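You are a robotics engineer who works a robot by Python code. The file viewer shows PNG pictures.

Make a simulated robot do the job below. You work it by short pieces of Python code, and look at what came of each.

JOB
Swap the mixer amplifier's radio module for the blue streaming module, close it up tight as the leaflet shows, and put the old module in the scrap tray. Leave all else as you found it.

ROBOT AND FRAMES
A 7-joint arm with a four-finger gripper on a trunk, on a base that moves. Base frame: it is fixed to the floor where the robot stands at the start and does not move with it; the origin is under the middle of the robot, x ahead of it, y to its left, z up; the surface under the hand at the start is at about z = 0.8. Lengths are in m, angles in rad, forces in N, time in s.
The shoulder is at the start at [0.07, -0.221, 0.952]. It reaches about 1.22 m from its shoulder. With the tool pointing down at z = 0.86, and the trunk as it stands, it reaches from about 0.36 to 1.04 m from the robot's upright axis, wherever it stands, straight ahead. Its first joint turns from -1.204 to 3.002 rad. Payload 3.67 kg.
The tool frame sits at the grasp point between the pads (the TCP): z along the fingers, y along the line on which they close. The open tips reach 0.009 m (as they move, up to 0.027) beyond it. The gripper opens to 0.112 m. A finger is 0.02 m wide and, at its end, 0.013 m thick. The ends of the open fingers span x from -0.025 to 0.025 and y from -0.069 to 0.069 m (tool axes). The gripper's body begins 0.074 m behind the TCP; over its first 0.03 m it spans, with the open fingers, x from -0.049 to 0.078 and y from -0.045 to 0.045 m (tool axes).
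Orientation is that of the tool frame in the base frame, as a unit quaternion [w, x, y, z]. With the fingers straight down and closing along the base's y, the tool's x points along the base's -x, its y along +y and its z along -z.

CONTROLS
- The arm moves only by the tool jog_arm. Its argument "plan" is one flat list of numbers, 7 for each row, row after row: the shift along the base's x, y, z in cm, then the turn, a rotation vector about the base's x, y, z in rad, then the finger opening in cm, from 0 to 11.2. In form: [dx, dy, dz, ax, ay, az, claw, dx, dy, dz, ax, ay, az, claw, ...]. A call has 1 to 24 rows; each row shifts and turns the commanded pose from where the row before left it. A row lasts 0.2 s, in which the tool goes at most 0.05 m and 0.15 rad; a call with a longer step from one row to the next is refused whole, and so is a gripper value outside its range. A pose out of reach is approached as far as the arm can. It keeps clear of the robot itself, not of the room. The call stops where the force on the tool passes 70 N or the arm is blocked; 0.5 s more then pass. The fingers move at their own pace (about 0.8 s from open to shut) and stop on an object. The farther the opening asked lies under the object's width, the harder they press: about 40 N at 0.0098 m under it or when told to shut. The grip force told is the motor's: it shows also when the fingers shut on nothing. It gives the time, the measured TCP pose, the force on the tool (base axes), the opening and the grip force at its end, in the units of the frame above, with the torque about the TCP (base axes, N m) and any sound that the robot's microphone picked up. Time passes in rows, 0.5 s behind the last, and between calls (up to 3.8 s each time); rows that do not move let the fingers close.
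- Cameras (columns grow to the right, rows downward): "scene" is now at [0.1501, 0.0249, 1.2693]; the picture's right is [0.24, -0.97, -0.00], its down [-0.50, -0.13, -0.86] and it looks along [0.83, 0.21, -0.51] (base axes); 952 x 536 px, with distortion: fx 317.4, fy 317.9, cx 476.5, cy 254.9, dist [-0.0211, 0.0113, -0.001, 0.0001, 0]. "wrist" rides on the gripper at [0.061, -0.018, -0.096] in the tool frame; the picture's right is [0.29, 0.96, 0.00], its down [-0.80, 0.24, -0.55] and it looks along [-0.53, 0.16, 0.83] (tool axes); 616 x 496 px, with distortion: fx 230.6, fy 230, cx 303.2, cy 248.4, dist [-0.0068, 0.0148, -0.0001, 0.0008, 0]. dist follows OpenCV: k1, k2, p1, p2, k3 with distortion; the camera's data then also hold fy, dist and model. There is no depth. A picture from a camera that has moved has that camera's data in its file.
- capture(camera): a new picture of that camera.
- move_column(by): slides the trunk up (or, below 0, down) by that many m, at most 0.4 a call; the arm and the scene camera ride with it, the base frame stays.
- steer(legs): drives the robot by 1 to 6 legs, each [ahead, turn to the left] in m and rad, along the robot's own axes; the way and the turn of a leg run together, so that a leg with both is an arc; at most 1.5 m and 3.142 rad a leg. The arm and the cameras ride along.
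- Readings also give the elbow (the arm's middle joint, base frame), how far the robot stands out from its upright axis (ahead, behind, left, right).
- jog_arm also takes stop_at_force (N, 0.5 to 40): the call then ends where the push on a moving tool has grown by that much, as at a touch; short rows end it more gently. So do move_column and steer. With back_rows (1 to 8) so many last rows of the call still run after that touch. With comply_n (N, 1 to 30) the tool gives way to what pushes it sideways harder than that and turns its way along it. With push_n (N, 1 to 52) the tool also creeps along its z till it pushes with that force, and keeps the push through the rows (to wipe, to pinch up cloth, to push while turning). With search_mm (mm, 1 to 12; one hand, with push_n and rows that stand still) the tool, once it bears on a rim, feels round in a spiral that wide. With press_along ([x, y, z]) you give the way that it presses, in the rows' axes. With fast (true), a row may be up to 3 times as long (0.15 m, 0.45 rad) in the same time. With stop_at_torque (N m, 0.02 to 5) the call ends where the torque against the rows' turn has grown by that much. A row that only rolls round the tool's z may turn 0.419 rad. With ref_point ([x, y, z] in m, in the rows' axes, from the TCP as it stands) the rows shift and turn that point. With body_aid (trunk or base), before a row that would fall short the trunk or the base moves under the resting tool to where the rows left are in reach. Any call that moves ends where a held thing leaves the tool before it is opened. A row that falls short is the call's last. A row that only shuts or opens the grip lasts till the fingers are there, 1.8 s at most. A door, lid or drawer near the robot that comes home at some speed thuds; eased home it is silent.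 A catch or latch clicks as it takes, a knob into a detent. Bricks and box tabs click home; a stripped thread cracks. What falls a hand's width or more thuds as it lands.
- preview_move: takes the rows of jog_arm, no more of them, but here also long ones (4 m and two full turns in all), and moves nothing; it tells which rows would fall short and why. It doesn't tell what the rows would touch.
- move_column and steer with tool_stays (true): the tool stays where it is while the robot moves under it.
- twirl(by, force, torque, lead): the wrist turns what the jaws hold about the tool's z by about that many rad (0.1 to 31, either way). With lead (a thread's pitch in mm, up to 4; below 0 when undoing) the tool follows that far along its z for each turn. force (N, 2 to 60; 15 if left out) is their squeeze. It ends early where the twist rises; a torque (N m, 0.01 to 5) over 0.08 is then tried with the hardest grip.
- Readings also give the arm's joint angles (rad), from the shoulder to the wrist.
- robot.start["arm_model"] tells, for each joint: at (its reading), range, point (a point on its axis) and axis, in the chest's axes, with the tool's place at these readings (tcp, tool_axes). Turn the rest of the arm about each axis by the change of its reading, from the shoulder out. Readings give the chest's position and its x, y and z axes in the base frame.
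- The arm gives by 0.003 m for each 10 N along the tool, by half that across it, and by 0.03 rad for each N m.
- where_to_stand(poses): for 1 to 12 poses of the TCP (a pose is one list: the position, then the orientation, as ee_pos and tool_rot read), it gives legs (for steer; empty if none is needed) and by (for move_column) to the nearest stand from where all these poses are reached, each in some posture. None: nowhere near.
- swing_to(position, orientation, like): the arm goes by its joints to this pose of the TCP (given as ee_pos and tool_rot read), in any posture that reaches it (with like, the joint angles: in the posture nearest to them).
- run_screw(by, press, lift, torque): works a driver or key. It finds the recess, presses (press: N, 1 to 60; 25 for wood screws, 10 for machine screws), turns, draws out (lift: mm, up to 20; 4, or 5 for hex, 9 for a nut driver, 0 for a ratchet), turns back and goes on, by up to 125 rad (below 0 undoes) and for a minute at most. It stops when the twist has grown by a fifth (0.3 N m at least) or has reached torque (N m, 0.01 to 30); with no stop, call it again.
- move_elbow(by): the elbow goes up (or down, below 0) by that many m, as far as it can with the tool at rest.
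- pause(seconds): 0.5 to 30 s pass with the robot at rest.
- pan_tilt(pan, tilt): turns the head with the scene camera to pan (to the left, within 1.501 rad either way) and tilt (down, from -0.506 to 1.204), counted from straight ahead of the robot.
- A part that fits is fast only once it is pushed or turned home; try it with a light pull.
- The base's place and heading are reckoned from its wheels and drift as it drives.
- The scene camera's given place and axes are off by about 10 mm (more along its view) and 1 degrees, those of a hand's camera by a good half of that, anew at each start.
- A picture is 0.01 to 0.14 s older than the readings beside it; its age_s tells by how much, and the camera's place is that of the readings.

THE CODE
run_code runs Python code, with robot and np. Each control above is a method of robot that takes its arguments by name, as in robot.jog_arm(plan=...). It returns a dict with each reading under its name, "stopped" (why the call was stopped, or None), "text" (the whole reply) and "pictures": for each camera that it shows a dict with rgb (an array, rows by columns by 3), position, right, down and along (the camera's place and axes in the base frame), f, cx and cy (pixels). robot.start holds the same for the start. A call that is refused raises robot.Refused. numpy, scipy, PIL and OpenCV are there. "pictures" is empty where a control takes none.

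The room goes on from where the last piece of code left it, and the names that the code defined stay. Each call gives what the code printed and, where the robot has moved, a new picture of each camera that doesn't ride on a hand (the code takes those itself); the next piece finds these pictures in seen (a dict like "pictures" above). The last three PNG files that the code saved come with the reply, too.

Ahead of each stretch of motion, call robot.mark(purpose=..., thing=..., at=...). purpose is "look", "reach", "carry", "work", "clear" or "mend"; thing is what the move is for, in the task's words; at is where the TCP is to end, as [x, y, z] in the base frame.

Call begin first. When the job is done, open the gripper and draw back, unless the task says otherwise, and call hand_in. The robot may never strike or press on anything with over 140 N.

Request:
begin()

```text
The code runs in /workdir/runs/start0.
clock: 0.0
ee_pos: [0.6349, 0.028, 1.0402]
tool_rot: [0.0, 0.0, 1.0, 0.0]
wrist_force: [0.1, 0.8, 0.0]
torque: [0.0, 0.01, -0.03]
opening: 0.1119
grasp_force: 0.0
joint angles: [2.861, -0.03, 0.476, 1.77, -0.113, -1.112, 0.517]
elbow: [0.2425, -0.1906, 1.4422]
trunk travel left (down, up): [-0.4, 0.44]
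robot x, y, heading: [-0.0015, 0.0011, -0.002]
stands out: [0.7, 0.28, 0.3, 0.3]
chest position: [0.0003, -0.0005, 0.9529]
chest axes: [[1.0, 0.0, -0.0001], [0.0, 1.0, 0.0002], [0.0001, -0.0002, 1.0]]
head pan, tilt: [0.246, 0.541]
at 0 s; pictures: scene
```

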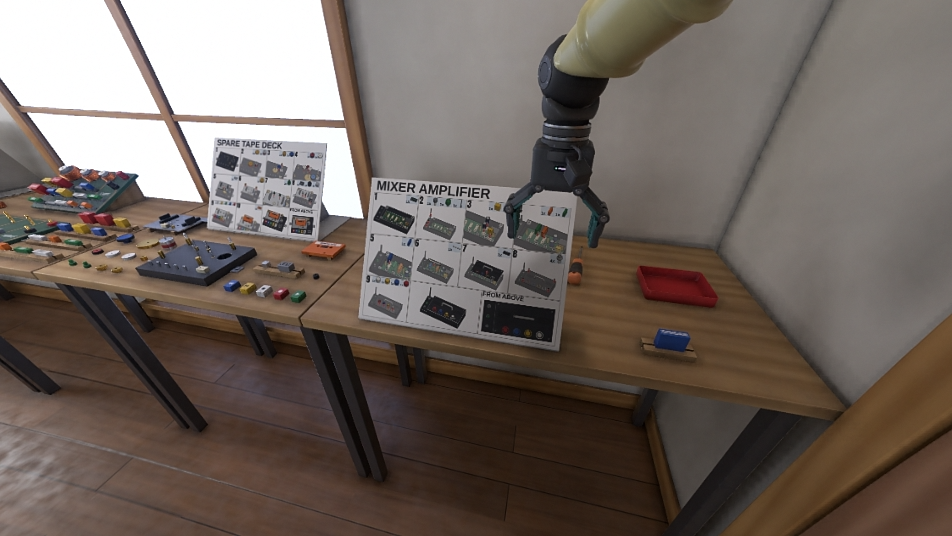

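```python
from PIL import Image
import cv2, json
print(robot.start.keys())
print({k:v for k,v in robot.start.items() if k not in('pictures','text')})
r=robot.capture(camera='scene'); s=r['pictures']['scene']
print({k:v for k,v in s.items() if k!='rgb'})
im=Image.fromarray(s['rgb']); im.save('s0.png')
im.crop((350,170,590,360)).resize((1440,1140),Image.LANCZOS).save('leaf.png')
r=robot.capture(camera='wrist'); w=r['pictures']['wrist']
print({k:v for k,v in w.items() if k!='rgb'})
Image.fromarray(w['rgb']).resize((1232,992),Image.LANCZOS).save('w0.png')
```

```text
dict_keys(['stopped', 'text', 'clock', 'ee_pos', 'tool_rot', 'wrist_force', 'torque', 'opening', 'grasp_force', 'joint angles', 'elbow', 'trunk travel left (down, up)', 'robot x, y, heading', 'stands out', 'chest position', 'chest axes', 'head pan, tilt', 'pictures', 'arm_model'])
{'stopped': None, 'clock': 0.0, 'ee_pos': [0.6349, 0.028, 1.0402], 'tool_rot': [0.0, 0.0, 1.0, 0.0], 'wrist_force': [0.1, 0.8, 0.0], 'torque': [0.0, 0.01, -0.03], 'opening': 0.1119, 'grasp_force': 0.0, 'joint angles': [2.861, -0.03, 0.476, 1.77, -0.113, -1.112, 0.517], 'elbow': [0.2425, -0.1906, 1.4422], 'trunk travel left (down, up)': [-0.4, 0.44], 'robot x, y, heading': [-0.0015, 0.0011, -0.002], 'stands out': [0.7, 0.28, 0.3, 0.3], 'chest position': [0.0003, -0.0005, 0.9529], 'chest axes': [[1.0, 0.0, -0.0001], [0.0, 1.0, 0.0002], [0.0001, -0.0002, 1.0]], 'head pan, tilt': [0.246, 0.541], 'arm_model': {'at': [2.86112, -0.02915, 0.4763, 1.76924, -0.11397, -1.11143, 0.51697], 'range': [[-1.15192, 2.96706], [-0.40143, 2.56563], [-2.56563, 2.56563], [0.03491, 2.51327], [-2.86234, 2.86234], [-2.00713, 2.00713], [-3.00197, 3.00197]], 'point': [[0.0699, -0.136, 0.0001], [0.0699, -0.2213, 0.0001], [0.113, -0.2167, 0.15], [0.2447, -0.1893,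 0.4902], [0.3805, -0.1168, 0.4547], [0.6348, 0.0279, 0.3101], [0.6348, 0.0279, 0.2551]], 'axis': [[0.0, -1.0, 0.0002], [0.961, 0.0, -0.2766], [0.2765, 0.0294, 0.9606], [-0.4477, 0.8884, 0.1017], [0.7792, 0.4434, -0.4431], [0.4947, -0.8691, 0.0003], [0.0004, -0.0001, -1.0]], 'slides': [False, False, False, False, False, False, False], 'tcp': [0.6349, 0.0279, 0.0886], 'tool_axes': [[-1.0, -0.0005, -0.0004], [-0.0005, 1.0, -0.0001], [0.0004, -0.0001, -1.0]]}}
{'position': array([0.1501, 0.0249, 1.2693]), 'right': array([ 2.443e-01, -9.697e-01, -2.000e-04]), 'down': array([-0.4993, -0.1256, -0.8573]), 'along': array([ 0.8313,  0.2096, -0.5149]), 'f': 317.4, 'cx': 476.5, 'cy': 254.9, 'fy': 317.9, 'dist': array([-0.0211,  0.0113, -0.001 ,  0.0001,  0.    ]), 'model': 'radial', 'age_s': 0.052}
{'position': array([0.5761, 0.0091, 1.1373]), 'right': array([-2.877e-01,  9.577e-01, -7.000e-04]), 'down': array([0.7976, 0.24  , 0.5534]), 'along': array([ 0.5301,  0.1587, -0.833 ]), 'f': 230.6, 'cx': 303.2, 'cy': 248.4, 'fy': 230.0, 'dist': array([-0.0068,  0.0148, -0.0001,  0.0008,  0.    ]), 'model': 'radial', 'age_s': 0.046}
at 0 s; pictures: s0.png, leaf.png, w0.png
```

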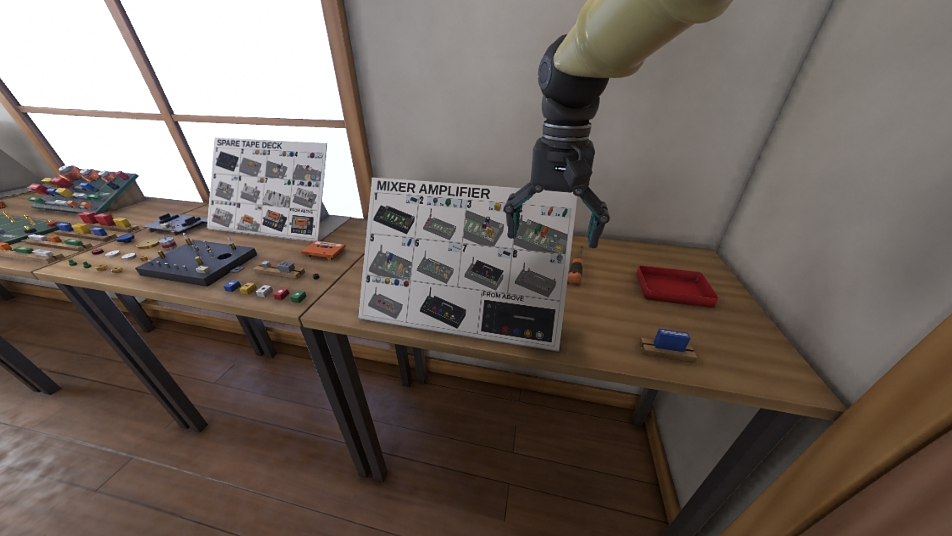

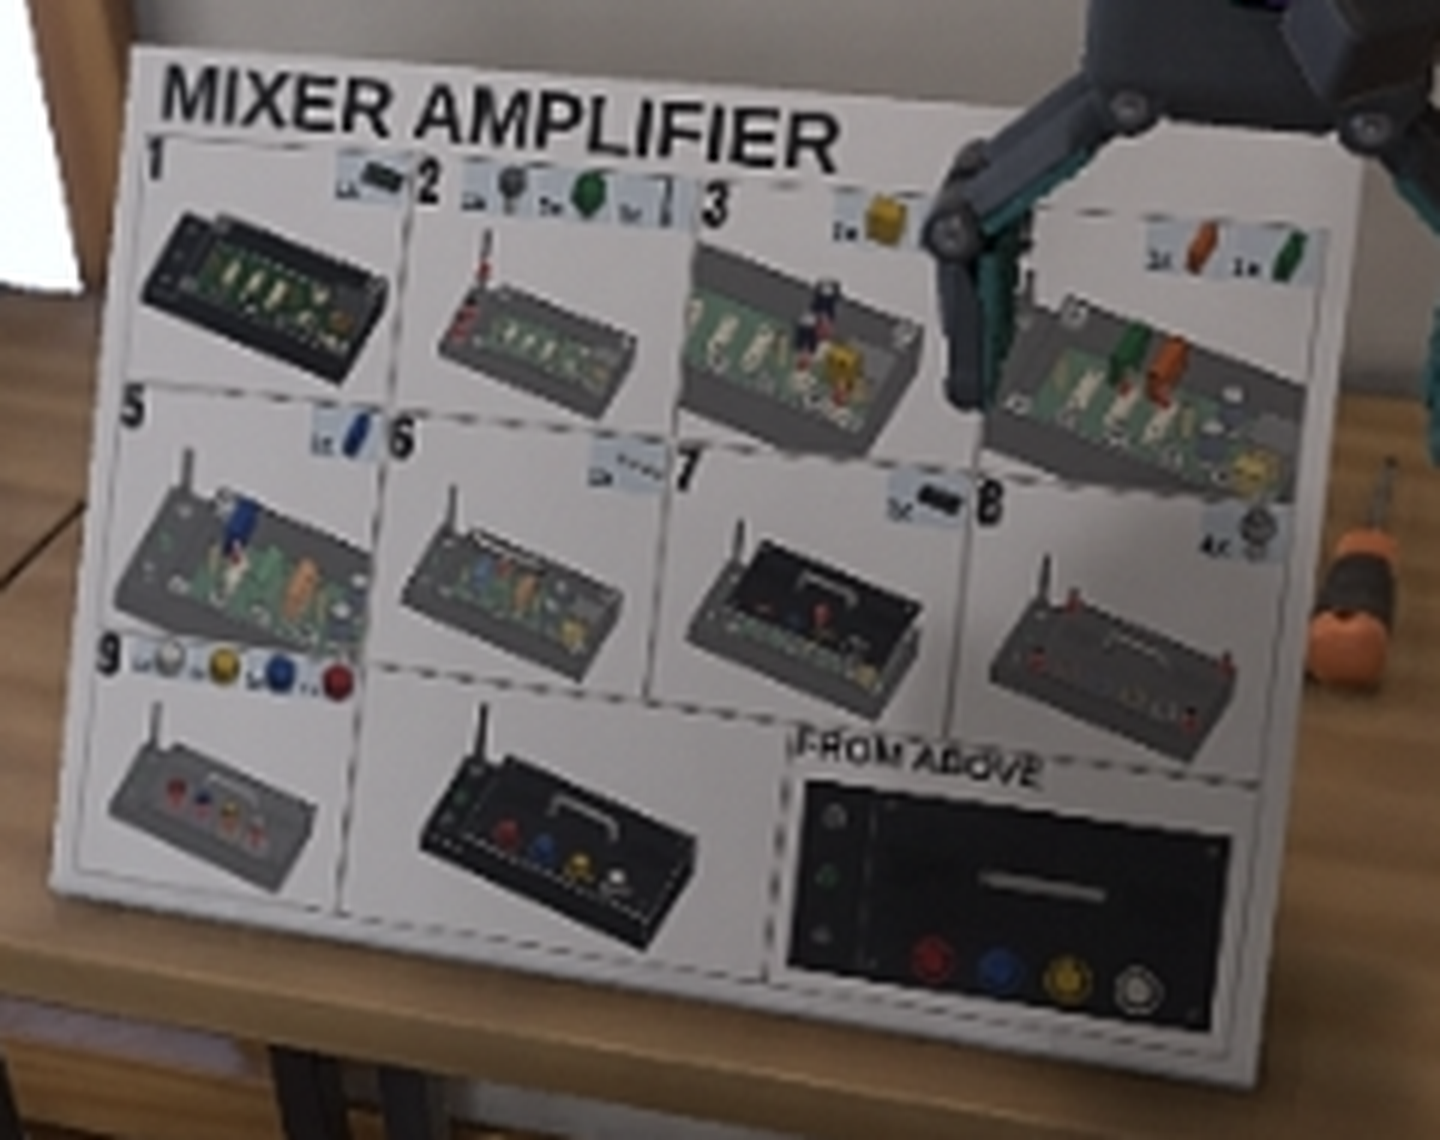

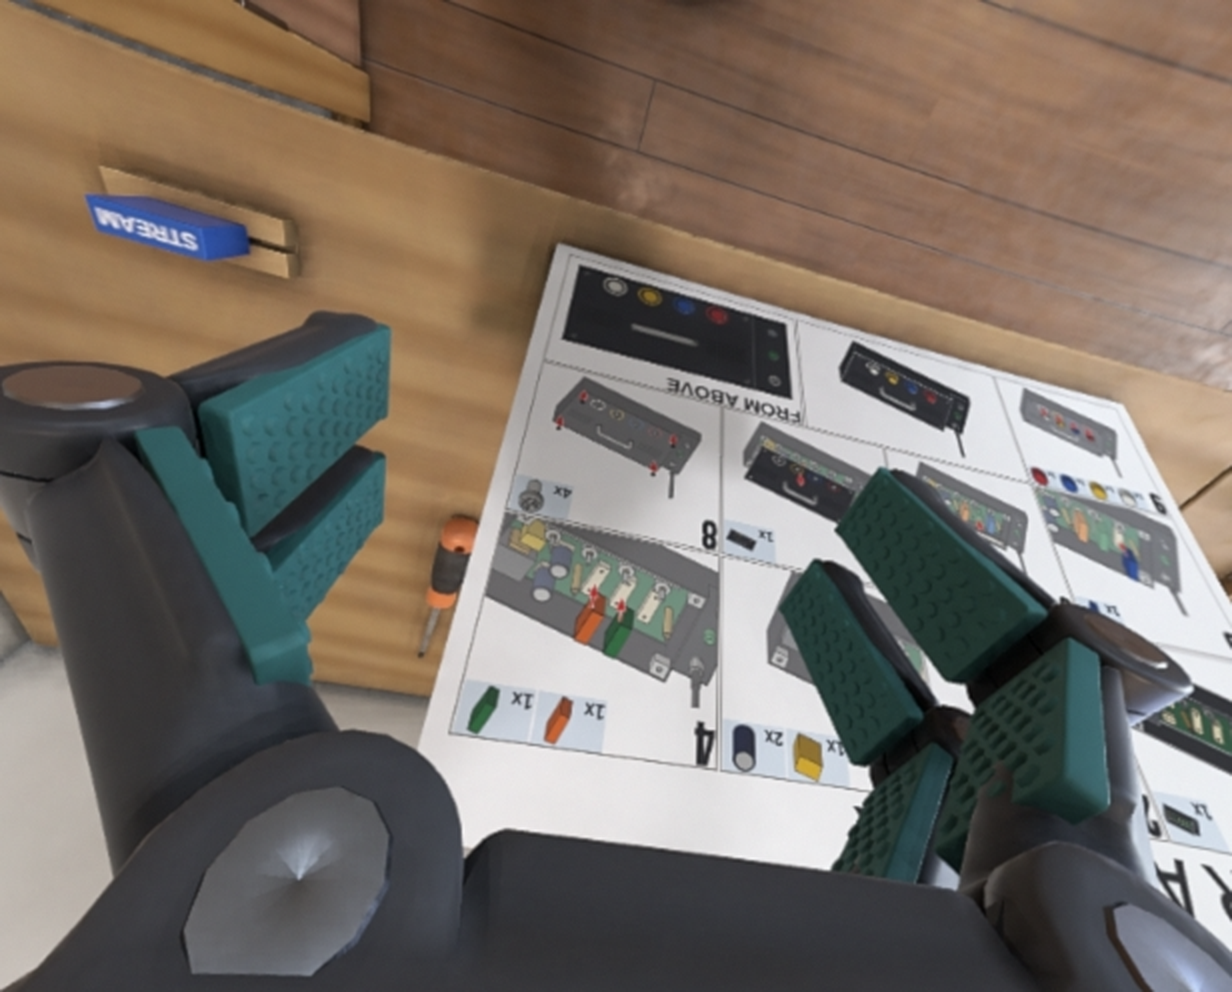

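```python
from scipy.spatial.transform import Rotation as Rot
np.set_printoptions(precision=4,suppress=True,linewidth=160)
def K(c): return np.array([[c['f'],0,c['cx']],[0,c.get('fy',c['f']),c['cy']],[0,0,1.]])
def Rc(c): return np.array([c['right'],c['down'],c['along']],float).T
def ray(c,u,v):
    p=cv2.undistortPoints(np.array([[[u,v]]],float),K(c),np.array(c['dist'],float))[0,0]
    d=Rc(c)@np.array([p[0],p[1],1.]); return d/np.linalg.norm(d)
def onz(c,u,v,z):
    d=ray(c,u,v); o=np.array(c['position']); return o+d*(z-o[2])/d[2]
def proj(c,P):
    P=np.atleast_2d(np.array(P,float)); q=(P-np.array(c['position']))@Rc(c)
    return cv2.projectPoints(q,np.zeros(3),np.zeros(3),K(c),np.array(c['dist'],float))[0][:,0]
def tri(obs):
    A=np.zeros((3,3));b=np.zeros(3)
    for c,u,v in obs:
        d=ray(c,u,v);M=np.eye(3)-np.outer(d,d);A+=M;b+=M@np.array(c['position'])
    P=np.linalg.solve(A,b)
    return P,[np.round(proj(c,P)[0]-[u,v],1).tolist() for c,u,v in obs]
s0,w0=s,w
print('leaf BR',tri([(s,560,350),(w,557/2,243/2)]))
print('leaf BL',tri([(s,358,318),(w,1125/2,402/2)]))
print('leaf TR',tri([(s,577,189),(w,418/2,755/2)]))
print('screwdriver butt',tri([(s,575,279),(w,459/2,533/2)]))
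print('screwdriver tip',tri([(s,581.5,246),(w,421/2,656/2)]))
for n,(u,v) in dict(tabFL=(301,320),tabFR=(845,411),tabBR=(718,247),mod=(668,352),tray=(677,290),TL=(372,178)).items(): print(n,onz(s,u,v,0.8))
```

```text
leaf BR (array([ 0.6126, -0.0208,  0.7902]), [[-3.4, -0.6], [-4.7, -1.8]])
leaf BL (array([0.591 , 0.4053, 0.806 ]), [[-2.0, -3.4], [-5.5, -4.1]])
leaf TR (array([ 0.6549, -0.0045,  1.1005]), [[-4.4, 0.1], [-22.8, -0.6]])
screwdriver butt (array([ 0.8934, -0.0563,  0.7724]), [[-2.2, -0.1], [-2.9, -0.4]])
screwdriver tip (array([ 1.1623, -0.0879,  0.7313]), [[-1.8, 0.2], [-2.2, 0.0]])
tabFL [0.5518 0.5156 0.8   ]
tabFR [ 0.5841 -0.4667  0.8   ]
tabBR [ 1.1293 -0.4797  0.8   ]
mod [ 0.6474 -0.2273  0.8   ]
tray [ 0.8655 -0.2988  0.8   ]
TL [1.4825 0.8813 0.8   ]
at 0 s; pictures: none, as the robot has not moved
```

```python
def show(r):
    print({k:r[k] for k in ('stopped','clock','ee_pos','tool_rot','wrist_force','torque','opening','grasp_force','joint angles','elbow') if k in r})
    for l in r['text'].split('\n'):
        if not any(l.startswith(k) for k in ('clock','ee_pos','tool_rot','wrist_force','torque','opening','grasp_force','joint angles','elbow','stands out','chest','head pan')): print('  >',l)
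def cap(cam,name=None,scale=2):
    c=robot.capture(camera=cam)['pictures'][cam]
    if name:
        im=Image.fromarray(c['rgb']); im.resize((int(im.width*scale),int(im.height*scale)),Image.LANCZOS).save(name)
    return c
def crop(c,box,name,scale=6):
    im=Image.fromarray(c['rgb']).crop(box); im.resize((im.width*scale,im.height*scale),Image.BICUBIC).save(name)
robot.mark(purpose='look',thing='mixer amplifier behind the leaflet',at=[0.635,0.028,1.39])
r=robot.move_column(by=0.35); show(r)
w1=cap('wrist','w1.png'); s1=cap('scene')
```

```text
{'stopped': None, 'clock': 4.9, 'ee_pos': [0.6343, 0.0273, 1.3896], 'tool_rot': [0.0, 0.0, 1.0, 0.0], 'wrist_force': [-0.4, -0.3, -0.4], 'torque': [0.01, 0.01, 0.01], 'opening': 0.1119, 'grasp_force': 0.0, 'joint angles': [2.862, -0.03, 0.476, 1.768, -0.113, -1.114, 0.517], 'elbow': [0.2443, -0.1896, 1.7895]}
  > trunk travel left (down, up): [-0.75, 0.09]
  > robot x, y, heading: [-0.0015, 0.0011, -0.002]
at 5 s; pictures: scene, w1.png
```

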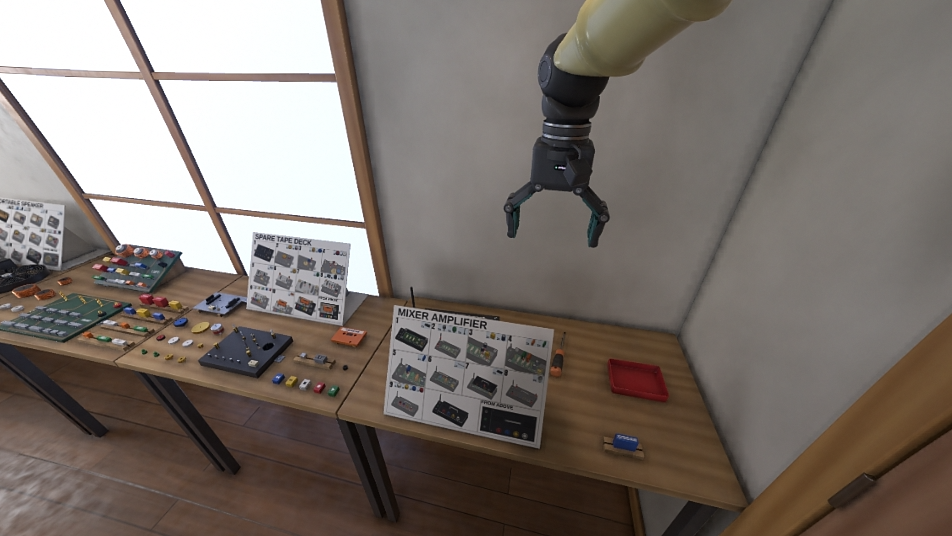

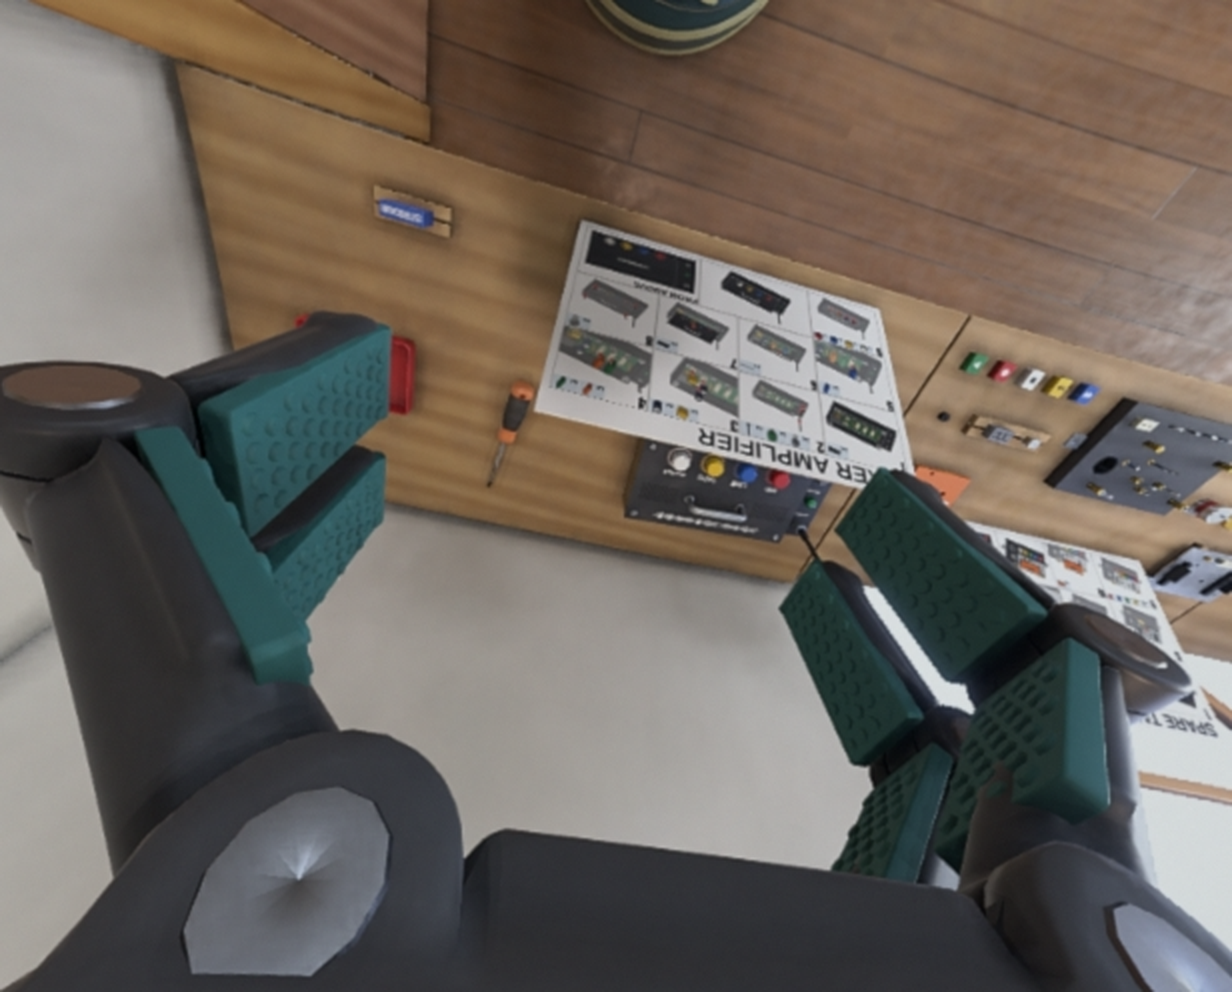

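```python
crop(w1,(290,200,450,300),'a.png',8)
crop(s1,(370,270,690,470),'b.png',4)
print('leaf BR',tri([(s0,560,350),(s1,540,447)]), tri([(w0,557/2,243/2),(w1,581/2,221/2)]))
print('leaf BL',tri([(s0,358,318),(s1,384,414)]), tri([(w0,1125/2,402/2),(w1,879/2,307/2)]))
print('leaf TR',tri([(s0,577,189),(s1,554,329)]), tri([(s1,554,329),(w1,535/2,411/2)]))
print('leaf TL',tri([(s0,372,178),(s1,394,306)]))
print('screwdriver butt',tri([(s0,575,279),(s1,555.5,372)]),tri([(w0,459/2,533/2),(w1,522/2,389/2)]))
print('screwdriver tip',tri([(s0,581.5,246),(s1,564,332)]),tri([(w0,421/2,656/2),(w1,489/2,486/2)]))
print('antenna top',tri([(s1,412,287),(w1,818/2,562/2)]))
print('table FL',tri([(s0,301,320),(s1,337,415)]))
print('table BR',tri([(s0,718,247),(s1,679,335)]))
for n,(u,v) in dict(white=(680,460),red=(779,479),BRc=(628,516),BLc=(782,543)).items(): print(n,onz(w1,u/2,v/2,0.87))
```

```text
leaf BR (array([ 0.6047, -0.0254,  0.7986]), [[-0.5, -0.1], [0.4, 0.1]]) (array([ 0.6139, -0.0135,  0.7873]), [[0.6, 0.8], [-0.3, -0.4]])
leaf BL (array([0.5853, 0.3958, 0.804 ]), [[0.6, -0.2], [-0.5, 0.2]]) (array([0.5936, 0.4035, 0.8179]), [[-0.3, 0.3], [0.1, -0.1]])
leaf TR (array([ 0.739 , -0.0178,  1.0733]), [[0.4, 0.1], [-0.4, -0.1]]) (array([ 0.7765, -0.0138,  1.039 ]), [[-3.0, -0.6], [-3.6, -1.2]])
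leaf TL (array([0.732 , 0.399 , 1.0643]), [[-0.1, 0.0], [0.0, -0.0]])
screwdriver butt (array([ 0.8332, -0.0533,  0.8136]), [[-0.7, -0.1], [0.5, 0.2]]) (array([ 0.8439, -0.0404,  0.829 ]), [[0.5, 0.2], [-0.3, -0.1]])
screwdriver tip (array([ 1.018 , -0.0757,  0.8093]), [[-0.4, -0.0], [0.3, 0.1]]) (array([ 1.0355, -0.062 ,  0.8182]), [[0.3, 0.1], [-0.2, -0.0]])
antenna top (array([0.9178, 0.4368, 0.9823]), [[0.7, 0.9], [1.0, 1.1]])
table FL (array([0.5576, 0.5238, 0.7926]), [[-0.3, 0.1], [0.2, -0.1]])
table BR (array([ 1.0875, -0.4593,  0.8198]), [[0.4, 0.1], [-0.3, -0.1]])
white [0.8691 0.2156 0.87  ]
red [0.8563 0.3763 0.87  ]
BRc [0.9923 0.1728 0.87  ]
BLc [0.9708 0.4441 0.87  ]
at 5 s; pictures: a.png, b.png
```

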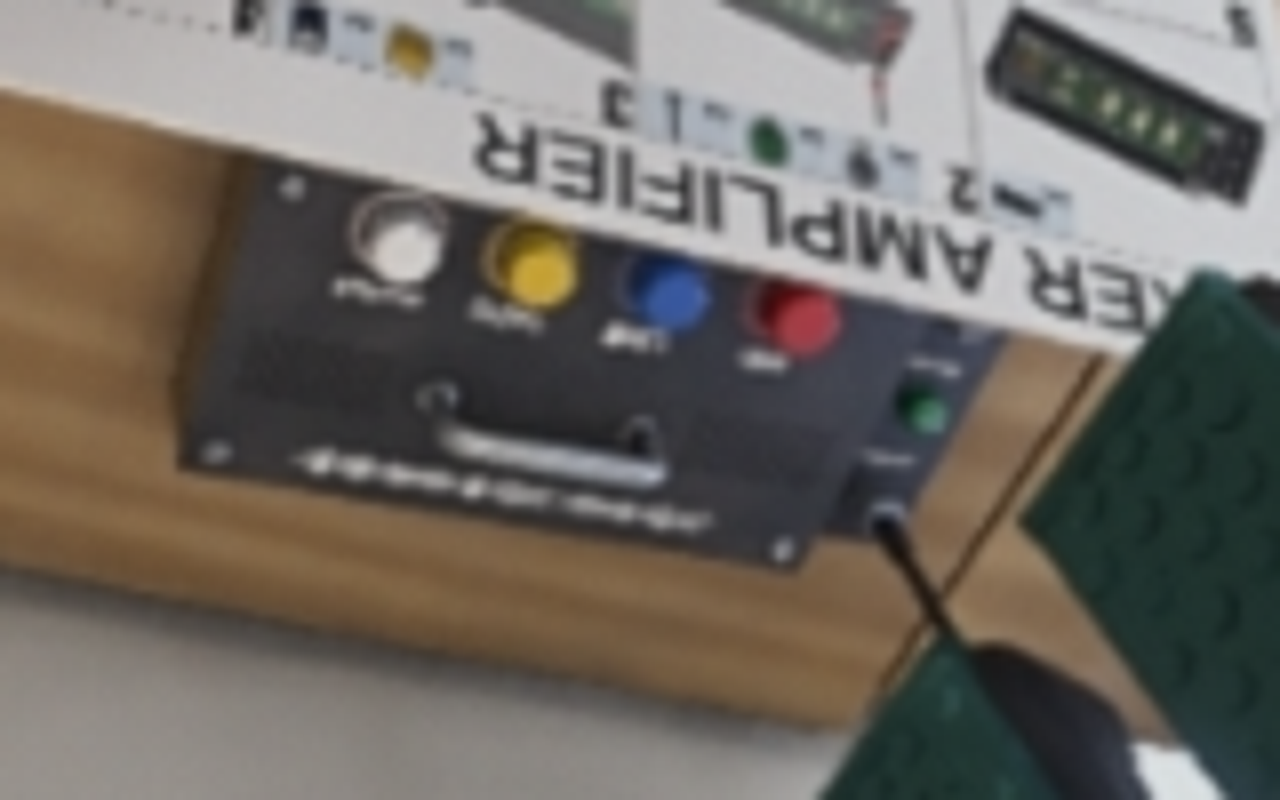

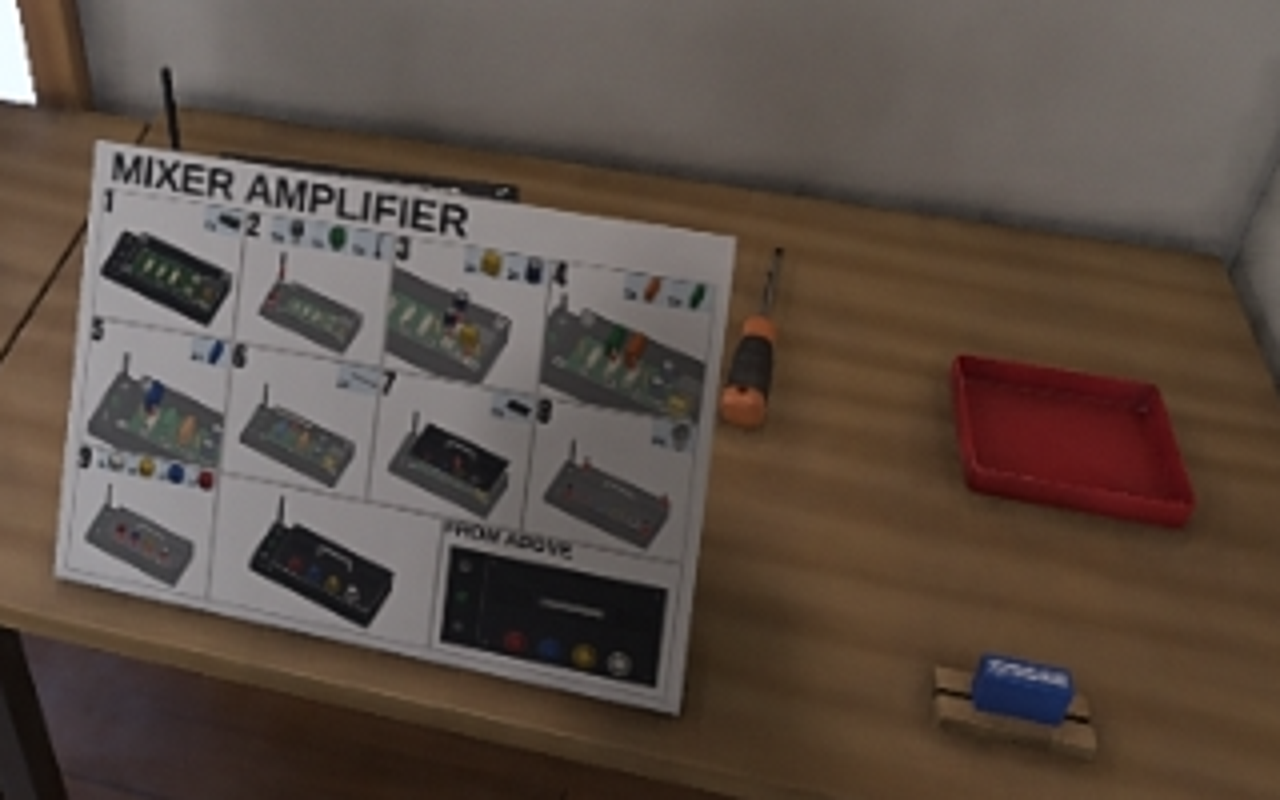

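```python
AM=robot.start['arm_model']
def Rof(z,x):
    z=np.array(z,float);z/=np.linalg.norm(z);x=np.array(x,float);x-=z*(x@z);x/=np.linalg.norm(x);return np.array([x,np.cross(z,x),z]).T
def Rdown(yaw): return Rot.from_rotvec([0,0,yaw]).as_matrix()@Rof([0,0,-1],[-1,0,0])
def q_of(R):
    q=Rot.from_matrix(R).as_quat(); return [float(q[3]),float(q[0]),float(q[1]),float(q[2])]
def R_of(q): return Rot.from_quat([q[1],q[2],q[3],q[0]]).as_matrix()
def fk(q):
    R=np.eye(3);t=np.zeros(3);pts=[]
    for i in range(7):
        p=np.array(AM['point'][i]);a=np.array(AM['axis'][i]);a=a/np.linalg.norm(a)
        pts.append(R@p+t)
        Ri=Rot.from_rotvec(a*(q[i]-AM['at'][i])).as_matrix()
        t=R@(p-Ri@p)+t;R=R@Ri
    return R@np.array(AM['tcp'])+t, R@np.array(AM['tool_axes']).T, np.array(pts)
state=r
def prev(P,R,claw=5):
    p0=np.array(state['ee_pos']);R0=R_of(state['tool_rot'])
    rv=Rot.from_matrix(R@R0.T).as_rotvec()
    return robot.preview_move(plan=[float(x) for x in list((np.array(P)-p0)*100)+list(rv)+[claw]])
poses={'knobW':([0.87,0.215,0.90],Rdown(np.pi/2)),'knobR':([0.86,0.376,0.90],Rdown(np.pi/2)),'screwFL':([0.97,0.42,1.04],Rdown(0)),
 'mod':([0.647,-0.227,0.85],Rdown(0)),'tray':([0.87,-0.3,0.86],Rdown(0)),'drv':([0.88,-0.06,0.83],Rdown(0)),
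 'edge':([0.56,-0.11,0.816],Rof([1,0,0],[0,0,1])),'edge2':([0.56,-0.11,0.816],Rof([1,0,0],[0,0,-1]))}
print(robot.where_to_stand(poses=[list(p)+q_of(R) for p,R in poses.values()])['text'])
for (bx,by,th) in [(0.1,0.03,0.6),(0.15,0.0,0.0),(0.15,0.05,0.6),(0.2,0.05,0.5)]:
    print('----',bx,by,th)
    Rz=Rot.from_rotvec([0,0,-th]).as_matrix()
    for n,(p,R) in poses.items():
        print(n,prev(Rz@(np.array(p)-[bx,by,0]),Rz@R)['text'][:260].replace('\n',' | '))
```

```text
legs: [[0.0, 0.785], [0.3182, 0.0], [0.0, -0.785]]
by: 0.0
---- 0.1 0.03 0.6
knobW every row is in reach
knobR every row is in reach
screwFL every row is in reach
mod would fall short: row 1 (row 1: joint 4 at its end (1 is at the shoulder); short by 0.345 m and 0.244 rad; another posture of the arm reaches the last pose; with body_aid the robot looks for a place from which the rows are in reach)
tray every row is in reach
drv every row is in reach
edge would fall short: row 1 (row 1: joint 4 at its end (1 is at the shoulder); short by 0.276 m and 0.96 rad; another posture of the arm reaches the last pose; with body_aid the robot looks for a place from which the rows are in reach)
edge2 would fall short: row 1 (row 1: joint 1, 4 at its end (1 is at the shoulder); short by 0.506 m and 1.082 rad; another posture of the arm reaches the last pose; with body_aid the robot looks for a place from which the rows are in reach)
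---- 0.15 0.0 0.0
knobW every row is in reach
knobR every row is in reach
screwFL would fall short: row 1 (row 1: joint 2 at its end (1 is at the shoulder); short by 0.018 m and 0.0 rad; no clear posture reaches the last pose from here; it does with the base 0.1 m ahead and 0.0 to the left; it does with the tool turned by [0.192, -0.192, 0.
mod every row is in reach
tray every row is in reach
drv every row is in reach
edge would fall short: row 1 (row 1: joint 4 at its end (1 is at the shoulder); short by 0.355 m and 1.763 rad; another posture of the arm reaches the last pose; with body_aid the robot looks for a place from which the rows are in reach)
edge2 would fall short: row 1 (row 1: joint 4 at its end (1 is at the shoulder); short by 0.36 m and 0.89 rad; another posture of the arm reaches the last pose; with body_aid the robot looks for a place from which the rows are in reach)
---- 0.15 0.05 0.6
knobW every row is in reach
knobR every row is in reach
screwFL every row is in reach
mod would fall short: row 1 (row 1: joint 4 at its end (1 is at the shoulder); short by 0.432 m and 0.297 rad; another posture of the arm reaches the last pose; with body_aid the robot looks for a place from which the rows are in reach)
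tray every row is in reach
drv every row is in reach
edge would fall short: row 1 (row 1: joint 4 at its end (1 is at the shoulder); short by 0.34 m and 1.169 rad; another posture of the arm reaches the last pose; with body_aid the robot looks for a place from which the rows are in reach)
edge2 would fall short: row 1 (row 1: joint 1, 4 at its end (1 is at the shoulder); short by 0.531 m and 1.1 rad; another posture of the arm reaches the last pose; with body_aid the robot looks for a place from which the rows are in reach)
---- 0.2 0.05 0.5
knobW every row is in reach
knobR every row is in reach
screwFL every row is in reach
mod would fall short: row 1 (row 1: joint 4 at its end (1 is at the shoulder); short by 0.409 m and 0.244 rad; another posture of the arm reaches the last pose; with body_aid the robot looks for a place from which the rows are in reach)
tray every row is in reach
drv every row is in reach
edge would fall short: row 1 (row 1: joint 4 at its end (1 is at the shoulder); short by 0.325 m and 1.169 rad; another posture of the arm reaches the last pose; with body_aid the robot looks for a place from which the rows are in reach)
edge2 would fall short: row 1 (row 1: joint 1, 4 at its end (1 is at the shoulder); short by 0.519 m and 1.082 rad; another posture of the arm reaches the last pose; with body_aid the robot looks for a place from which the rows are in reach)
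at 5 s; pictures: scene
```

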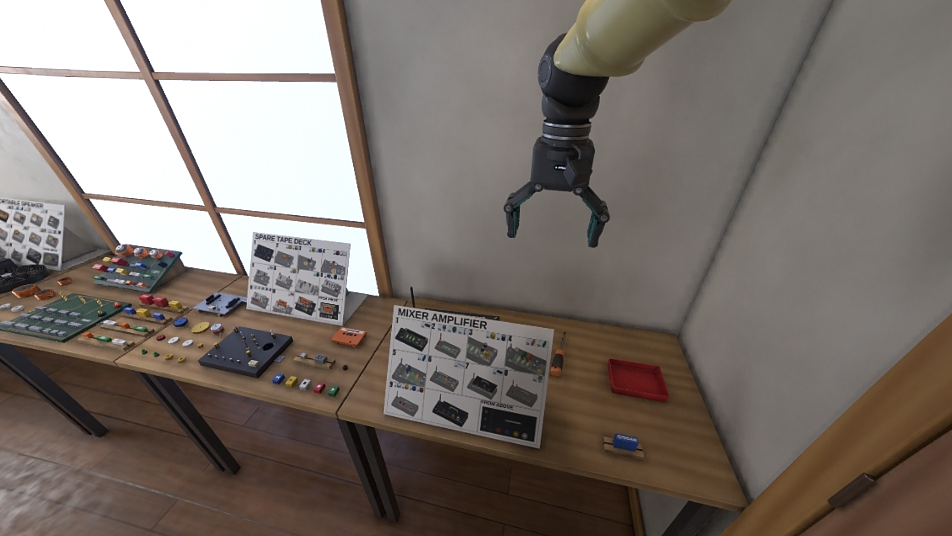

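```python
def prevseq(seq,claw=5):
    p0=np.array(state['ee_pos']);R0=R_of(state['tool_rot']);plan=[]
    for P,R in seq:
        rv=Rot.from_matrix(R@R0.T).as_rotvec()
        plan+=list((np.array(P)-p0)*100)+list(rv)+[claw];p0=np.array(P);R0=R
    return robot.preview_move(plan=[float(x) for x in plan])
def Rhor(yaw,pitch=0,camup=True):
    z=[np.cos(yaw)*np.cos(pitch),np.sin(yaw)*np.cos(pitch),-np.sin(pitch)]
    return Rof(z,[0,0,1] if camup else [0,0,-1])
for (bx,by,th) in [(0.2,0.22,0),(0.15,0.25,0),(0.1,0.3,0),(0.2,0.35,0),(0.1,0.15,0.4),(0.05,0.15,0.5)]:
  for dz in (0,0.2):
    print('----',bx,by,th,'trunk',0.35-dz)
    Rz=Rot.from_rotvec([0,0,-th]).as_matrix()
    T=lambda p,R:(Rz@(np.array(p)-[bx,by,-dz]),Rz@R)
    for ye,yaw in ((-0.11,0),(-0.33,-0.4)):
      for camup in (False,True):
        Rd=Rdown(yaw+(np.pi-0.01 if camup else 0))
        seq=[T([0.86,0.3,1.15],Rdown(np.pi/2)),T([0.88,-0.06,0.83],Rdown(np.pi-0.12 if camup else -0.12)),T([0.6,ye,0.83],Rd),T([0.5,ye,0.816],Rhor(yaw,0,camup)),T([0.56,ye,0.816],Rhor(yaw,0,camup)),T([0.7,ye,1.2],Rd),T([0.97,0.42,1.04],Rd)]
        print(ye,camup,prevseq(seq)['text'][:150].replace('\n',' | '))
```

```text
---- 0.2 0.22 0 trunk 0.35
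-0.11 False would fall short: row 4, 5, 6, 7 (row 4: joint 4 at its end (1 is at the shoulder); short by 0.085 m and 1.292 rad; another posture of the arm reaches
-0.11 True would fall short: row 4, 5, 6, 7 (row 4: joint 4 at its end (1 is at the shoulder); short by 0.085 m and 1.292 rad; another posture of the arm reaches
-0.33 False would fall short: row 6, 7 (row 6: joint 4 at its end (1 is at the shoulder); short by 0.26 m and 0.995 rad; another posture of the arm reaches the la
-0.33 True would fall short: row 4, 5, 6, 7 (row 4: joint 2, 5 at its end (1 is at the shoulder); short by 0.052 m and 0.803 rad; another posture of the arm reac
---- 0.2 0.22 0 trunk 0.14999999999999997
-0.11 False would fall short: row 3, 4, 5, 6 (row 3: joint 4 at its end (1 is at the shoulder); short by 0.034 m and 0.017 rad; another posture of the arm reaches
-0.11 True would fall short: row 3, 4, 5, 6 (row 3: joint 4 at its end (1 is at the shoulder); short by 0.034 m and 0.017 rad; another posture of the arm reaches
-0.33 False would fall short: row 4, 5, 6, 7 (row 4: joint 4 at its end (1 is at the shoulder); short by 0.077 m and 1.187 rad; another posture of the arm reaches
-0.33 True would fall short: row 4, 5, 6 (row 4: joint 4 at its end (1 is at the shoulder); short by 0.077 m and 1.187 rad; another posture of the arm reaches th
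---- 0.15 0.25 0 trunk 0.35
-0.11 False would fall short: row 6, 7 (row 6: joint 4 at its end (1 is at the shoulder); short by 0.311 m and 1.187 rad; another posture of the arm reaches the l
-0.11 True would fall short: row 4, 5, 6, 7 (row 4: joint 4, 5 at its end (1 is at the shoulder); short by 0.072 m and 1.1 rad; another posture of the arm reache
-0.33 False every row is in reach
-0.33 True would fall short: row 4, 5, 6 (row 4: joint 2, 5 at its end (1 is at the shoulder); short by 0.046 m and 0.733 rad; another posture of the arm reaches
---- 0.15 0.25 0 trunk 0.14999999999999997
-0.11 False would fall short: row 4, 5, 6, 7 (row 4: joint 4 at its end (1 is at the shoulder); short by 0.095 m and 1.466 rad; another posture of the arm reaches
-0.11 True would fall short: row 4, 5, 6 (row 4: joint 4 at its end (1 is at the shoulder); short by 0.095 m and 1.466 rad; another posture of the arm reaches th
-0.33 False would fall short: row 4, 5, 6, 7 (row 4: joint 4 at its end (1 is at the shoulder); short by 0.056 m and 0.855 rad; another posture of the arm reaches
-0.33 True would fall short: row 4, 5, 6 (row 4: joint 4 at its end (1 is at the shoulder); short by 0.056 m and 0.855 rad; another posture of the arm reaches th
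---- 0.1 0.3 0 trunk 0.35
-0.11 False every row is in reach
-0.11 True would fall short: row 4, 5, 6 (row 4: joint 5 at its end (1 is at the shoulder); short by 0.066 m and 1.03 rad; another posture of the arm reaches the
-0.33 False every row is in reach
-0.33 True would fall short: row 4, 5, 6 (row 4: joint 2, 5 at its end (1 is at the shoulder); short by 0.038 m and 0.611 rad; another posture of the arm reaches
---- 0.1 0.3 0 trunk 0.14999999999999997
-0.11 False would fall short: row 4, 5, 6, 7 (row 4: joint 4 at its end (1 is at the shoulder); short by 0.077 m and 1.187 rad; another posture of the arm reaches
-0.11 True would fall short: row 4, 5, 6 (row 4: joint 4 at its end (1 is at the shoulder); short by 0.077 m and 1.187 rad; another posture of the arm reaches th
-0.33 False would fall short: row 7 (row 7: the arm would meet the robot's body; short by 0.473 m and 0.0 rad; another posture of the arm reaches the last pose; w
-0.33 True would fall short: row 4, 5, 7 (row 4: joint 6, 7 at its end (1 is at the shoulder); short by 0.007 m and 0.087 rad; another posture of the arm reaches
---- 0.2 0.35 0 trunk 0.35
-0.11 False would fall short: row 6, 7 (row 6: joint 4 at its end (1 is at the shoulder); short by 0.283 m and 1.082 rad; another posture of the arm reaches the l
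-0.11 True would fall short: row 4, 5, 6, 7 (row 4: joint 2, 5 at its end (1 is at the shoulder); short by 0.038 m and 0.593 rad; another posture of the arm reac
-0.33 False would fall short: row 7 (row 7: the arm would meet the robot's body; short by 0.339 m and 0.0 rad; another posture of the arm reaches the last pose; w
-0.33 True would fall short: row 4, 5, 6 (row 4: joint 2, 5 at its end (1 is at the shoulder); short by 0.037 m and 0.576 rad; another posture of the arm reaches
---- 0.2 0.35 0 trunk 0.14999999999999997
-0.11 False would fall short: row 4, 5, 6, 7 (row 4: joint 4 at its end (1 is at the shoulder); short by 0.093 m and 1.431 rad; another posture of the arm reaches
-0.11 True would fall short: row 4, 5, 6 (row 4: joint 4 at its end (1 is at the shoulder); short by 0.093 m and 1.431 rad; another posture of the arm reaches th
-0.33 False would fall short: row 7 (row 7: the arm would meet the robot's body; short by 0.681 m and 0.0 rad; another posture of the arm reaches the last pose; w
-0.33 True would fall short: row 4, 5, 7 (row 4: joint 6, 7 at its end (1 is at the shoulder); short by 0.011 m and 0.157 rad; another posture of the arm reaches
---- 0.1 0.15 0.4 trunk 0.35
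-0.11 False would fall short: row 4, 5, 6, 7 (row 4: joint 4 at its end (1 is at the shoulder); short by 0.082 m and 1.257 rad; another posture of the arm reaches
-0.11 True would fall short: row 4, 5, 6, 7 (row 4: joint 4 at its end (1 is at the shoulder); short by 0.082 m and 1.257 rad; another posture of the arm reaches
-0.33 False would fall short: row 6, 7 (row 6: joint 4 at its end (1 is at the shoulder); short by 0.272 m and 1.03 rad; another posture of the arm reaches the la
-0.33 True would fall short: row 4, 5, 6 (row 4: joint 2, 5 at its end (1 is at the shoulder); short by 0.061 m and 0.942 rad; another posture of the arm reaches
---- 0.1 0.15 0.4 trunk 0.14999999999999997
-0.11 False would fall short: row 3, 4, 5, 6, 7 (row 3: joint 4 at its end (1 is at the shoulder); short by 0.02 m and 0.0 rad; another posture of the arm reaches
-0.11 True would fall short: row 3, 4, 5, 6, 7 (row 3: joint 1, 4 at its end (1 is at the shoulder); short by 0.02 m and 0.0 rad; another posture of the arm reac
-0.33 False would fall short: row 4, 5, 6, 7 (row 4: joint 4 at its end (1 is at the shoulder); short by 0.079 m and 1.222 rad; another posture of the arm reaches
-0.33 True would fall short: row 4, 5, 6, 7 (row 4: joint 4 at its end (1 is at the shoulder); short by 0.079 m and 1.204 rad; another posture of the arm reaches
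---- 0.05 0.15 0.5 trunk 0.35
-0.11 False would fall short: row 4, 6, 7 (row 4: joint 4 at its end (1 is at the shoulder); short by 0.065 m and 0.995 rad; another posture of the arm reaches th
-0.11 True would fall short: row 4, 5, 6, 7 (row 4: joint 2, 4, 5 at its end (1 is at the shoulder); short by 0.066 m and 1.012 rad; another posture of the arm r
-0.33 False every row is in reach
-0.33 True would fall short: row 4, 5, 6 (row 4: joint 2, 5 at its end (1 is at the shoulder); short by 0.06 m and 0.925 rad; another posture of the arm reaches 
---- 0.05 0.15 0.5 trunk 0.14999999999999997
-0.11 False would fall short: row 4, 5, 6 (row 4: joint 4 at its end (1 is at the shoulder); short by 0.098 m and 1.518 rad; another posture of the arm reaches th
-0.11 True would fall short: row 4, 5, 6, 7 (row 4: joint 4 at its end (1 is at the shoulder); short by 0.098 m and 1.518 rad; another posture of the arm reaches
-0.33 False would fall short: row 4, 5, 6, 7 (row 4: joint 2, 4 at its end (1 is at the shoulder); short by 0.068 m and 1.047 rad; another posture of the arm reac
-0.33 True would fall short: row 4, 5, 6, 7 (row 4: joint 2, 4 at its end (1 is at the shoulder); short by 0.068 m and 1.047 rad; another posture of the arm reac
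at 5 s; pictures: scene
```

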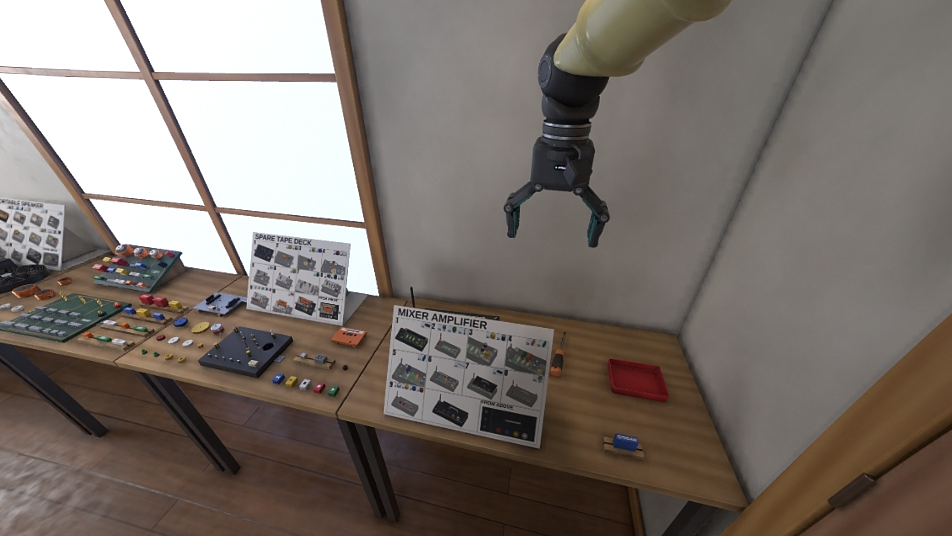

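```python
crop(w0,(190,240,260,340),'a.png',10)
crop(s0,(620,250,730,370),'b.png',9)
# rectify leaflet from wrist picture 0
def undist(c): return cv2.undistort(c['rgb'],K(c),np.array(c['dist'],float))
im=Image.fromarray(w0['rgb']).rotate(180).crop((0,70,420,390)); im.resize((im.width*4,im.height*4),Image.LANCZOS).save('c.png')
for n,a,b in [('trayFL',(645,290),(612,384)),('trayFR',(717,299),(668,396)),('trayBL',(638,265),(608,359)),('trayBR',(703,272),(659,366))]:
    print(n,tri([(s0,*a),(s1,*b)]))
```

```text
trayFL (array([ 0.8329, -0.217 ,  0.8095]), [[-0.3, -0.1], [0.2, 0.1]])
trayFR (array([ 0.8198, -0.3628,  0.8204]), [[-0.2, -0.1], [0.1, 0.1]])
trayBL (array([ 0.905 , -0.2075,  0.8337]), [[-0.3, -0.1], [0.2, 0.1]])
trayBR (array([ 0.9156, -0.359 ,  0.8308]), [[-1.1, -0.4], [0.8, 0.4]])
at 5 s; pictures: a.png, b.png, c.png
```

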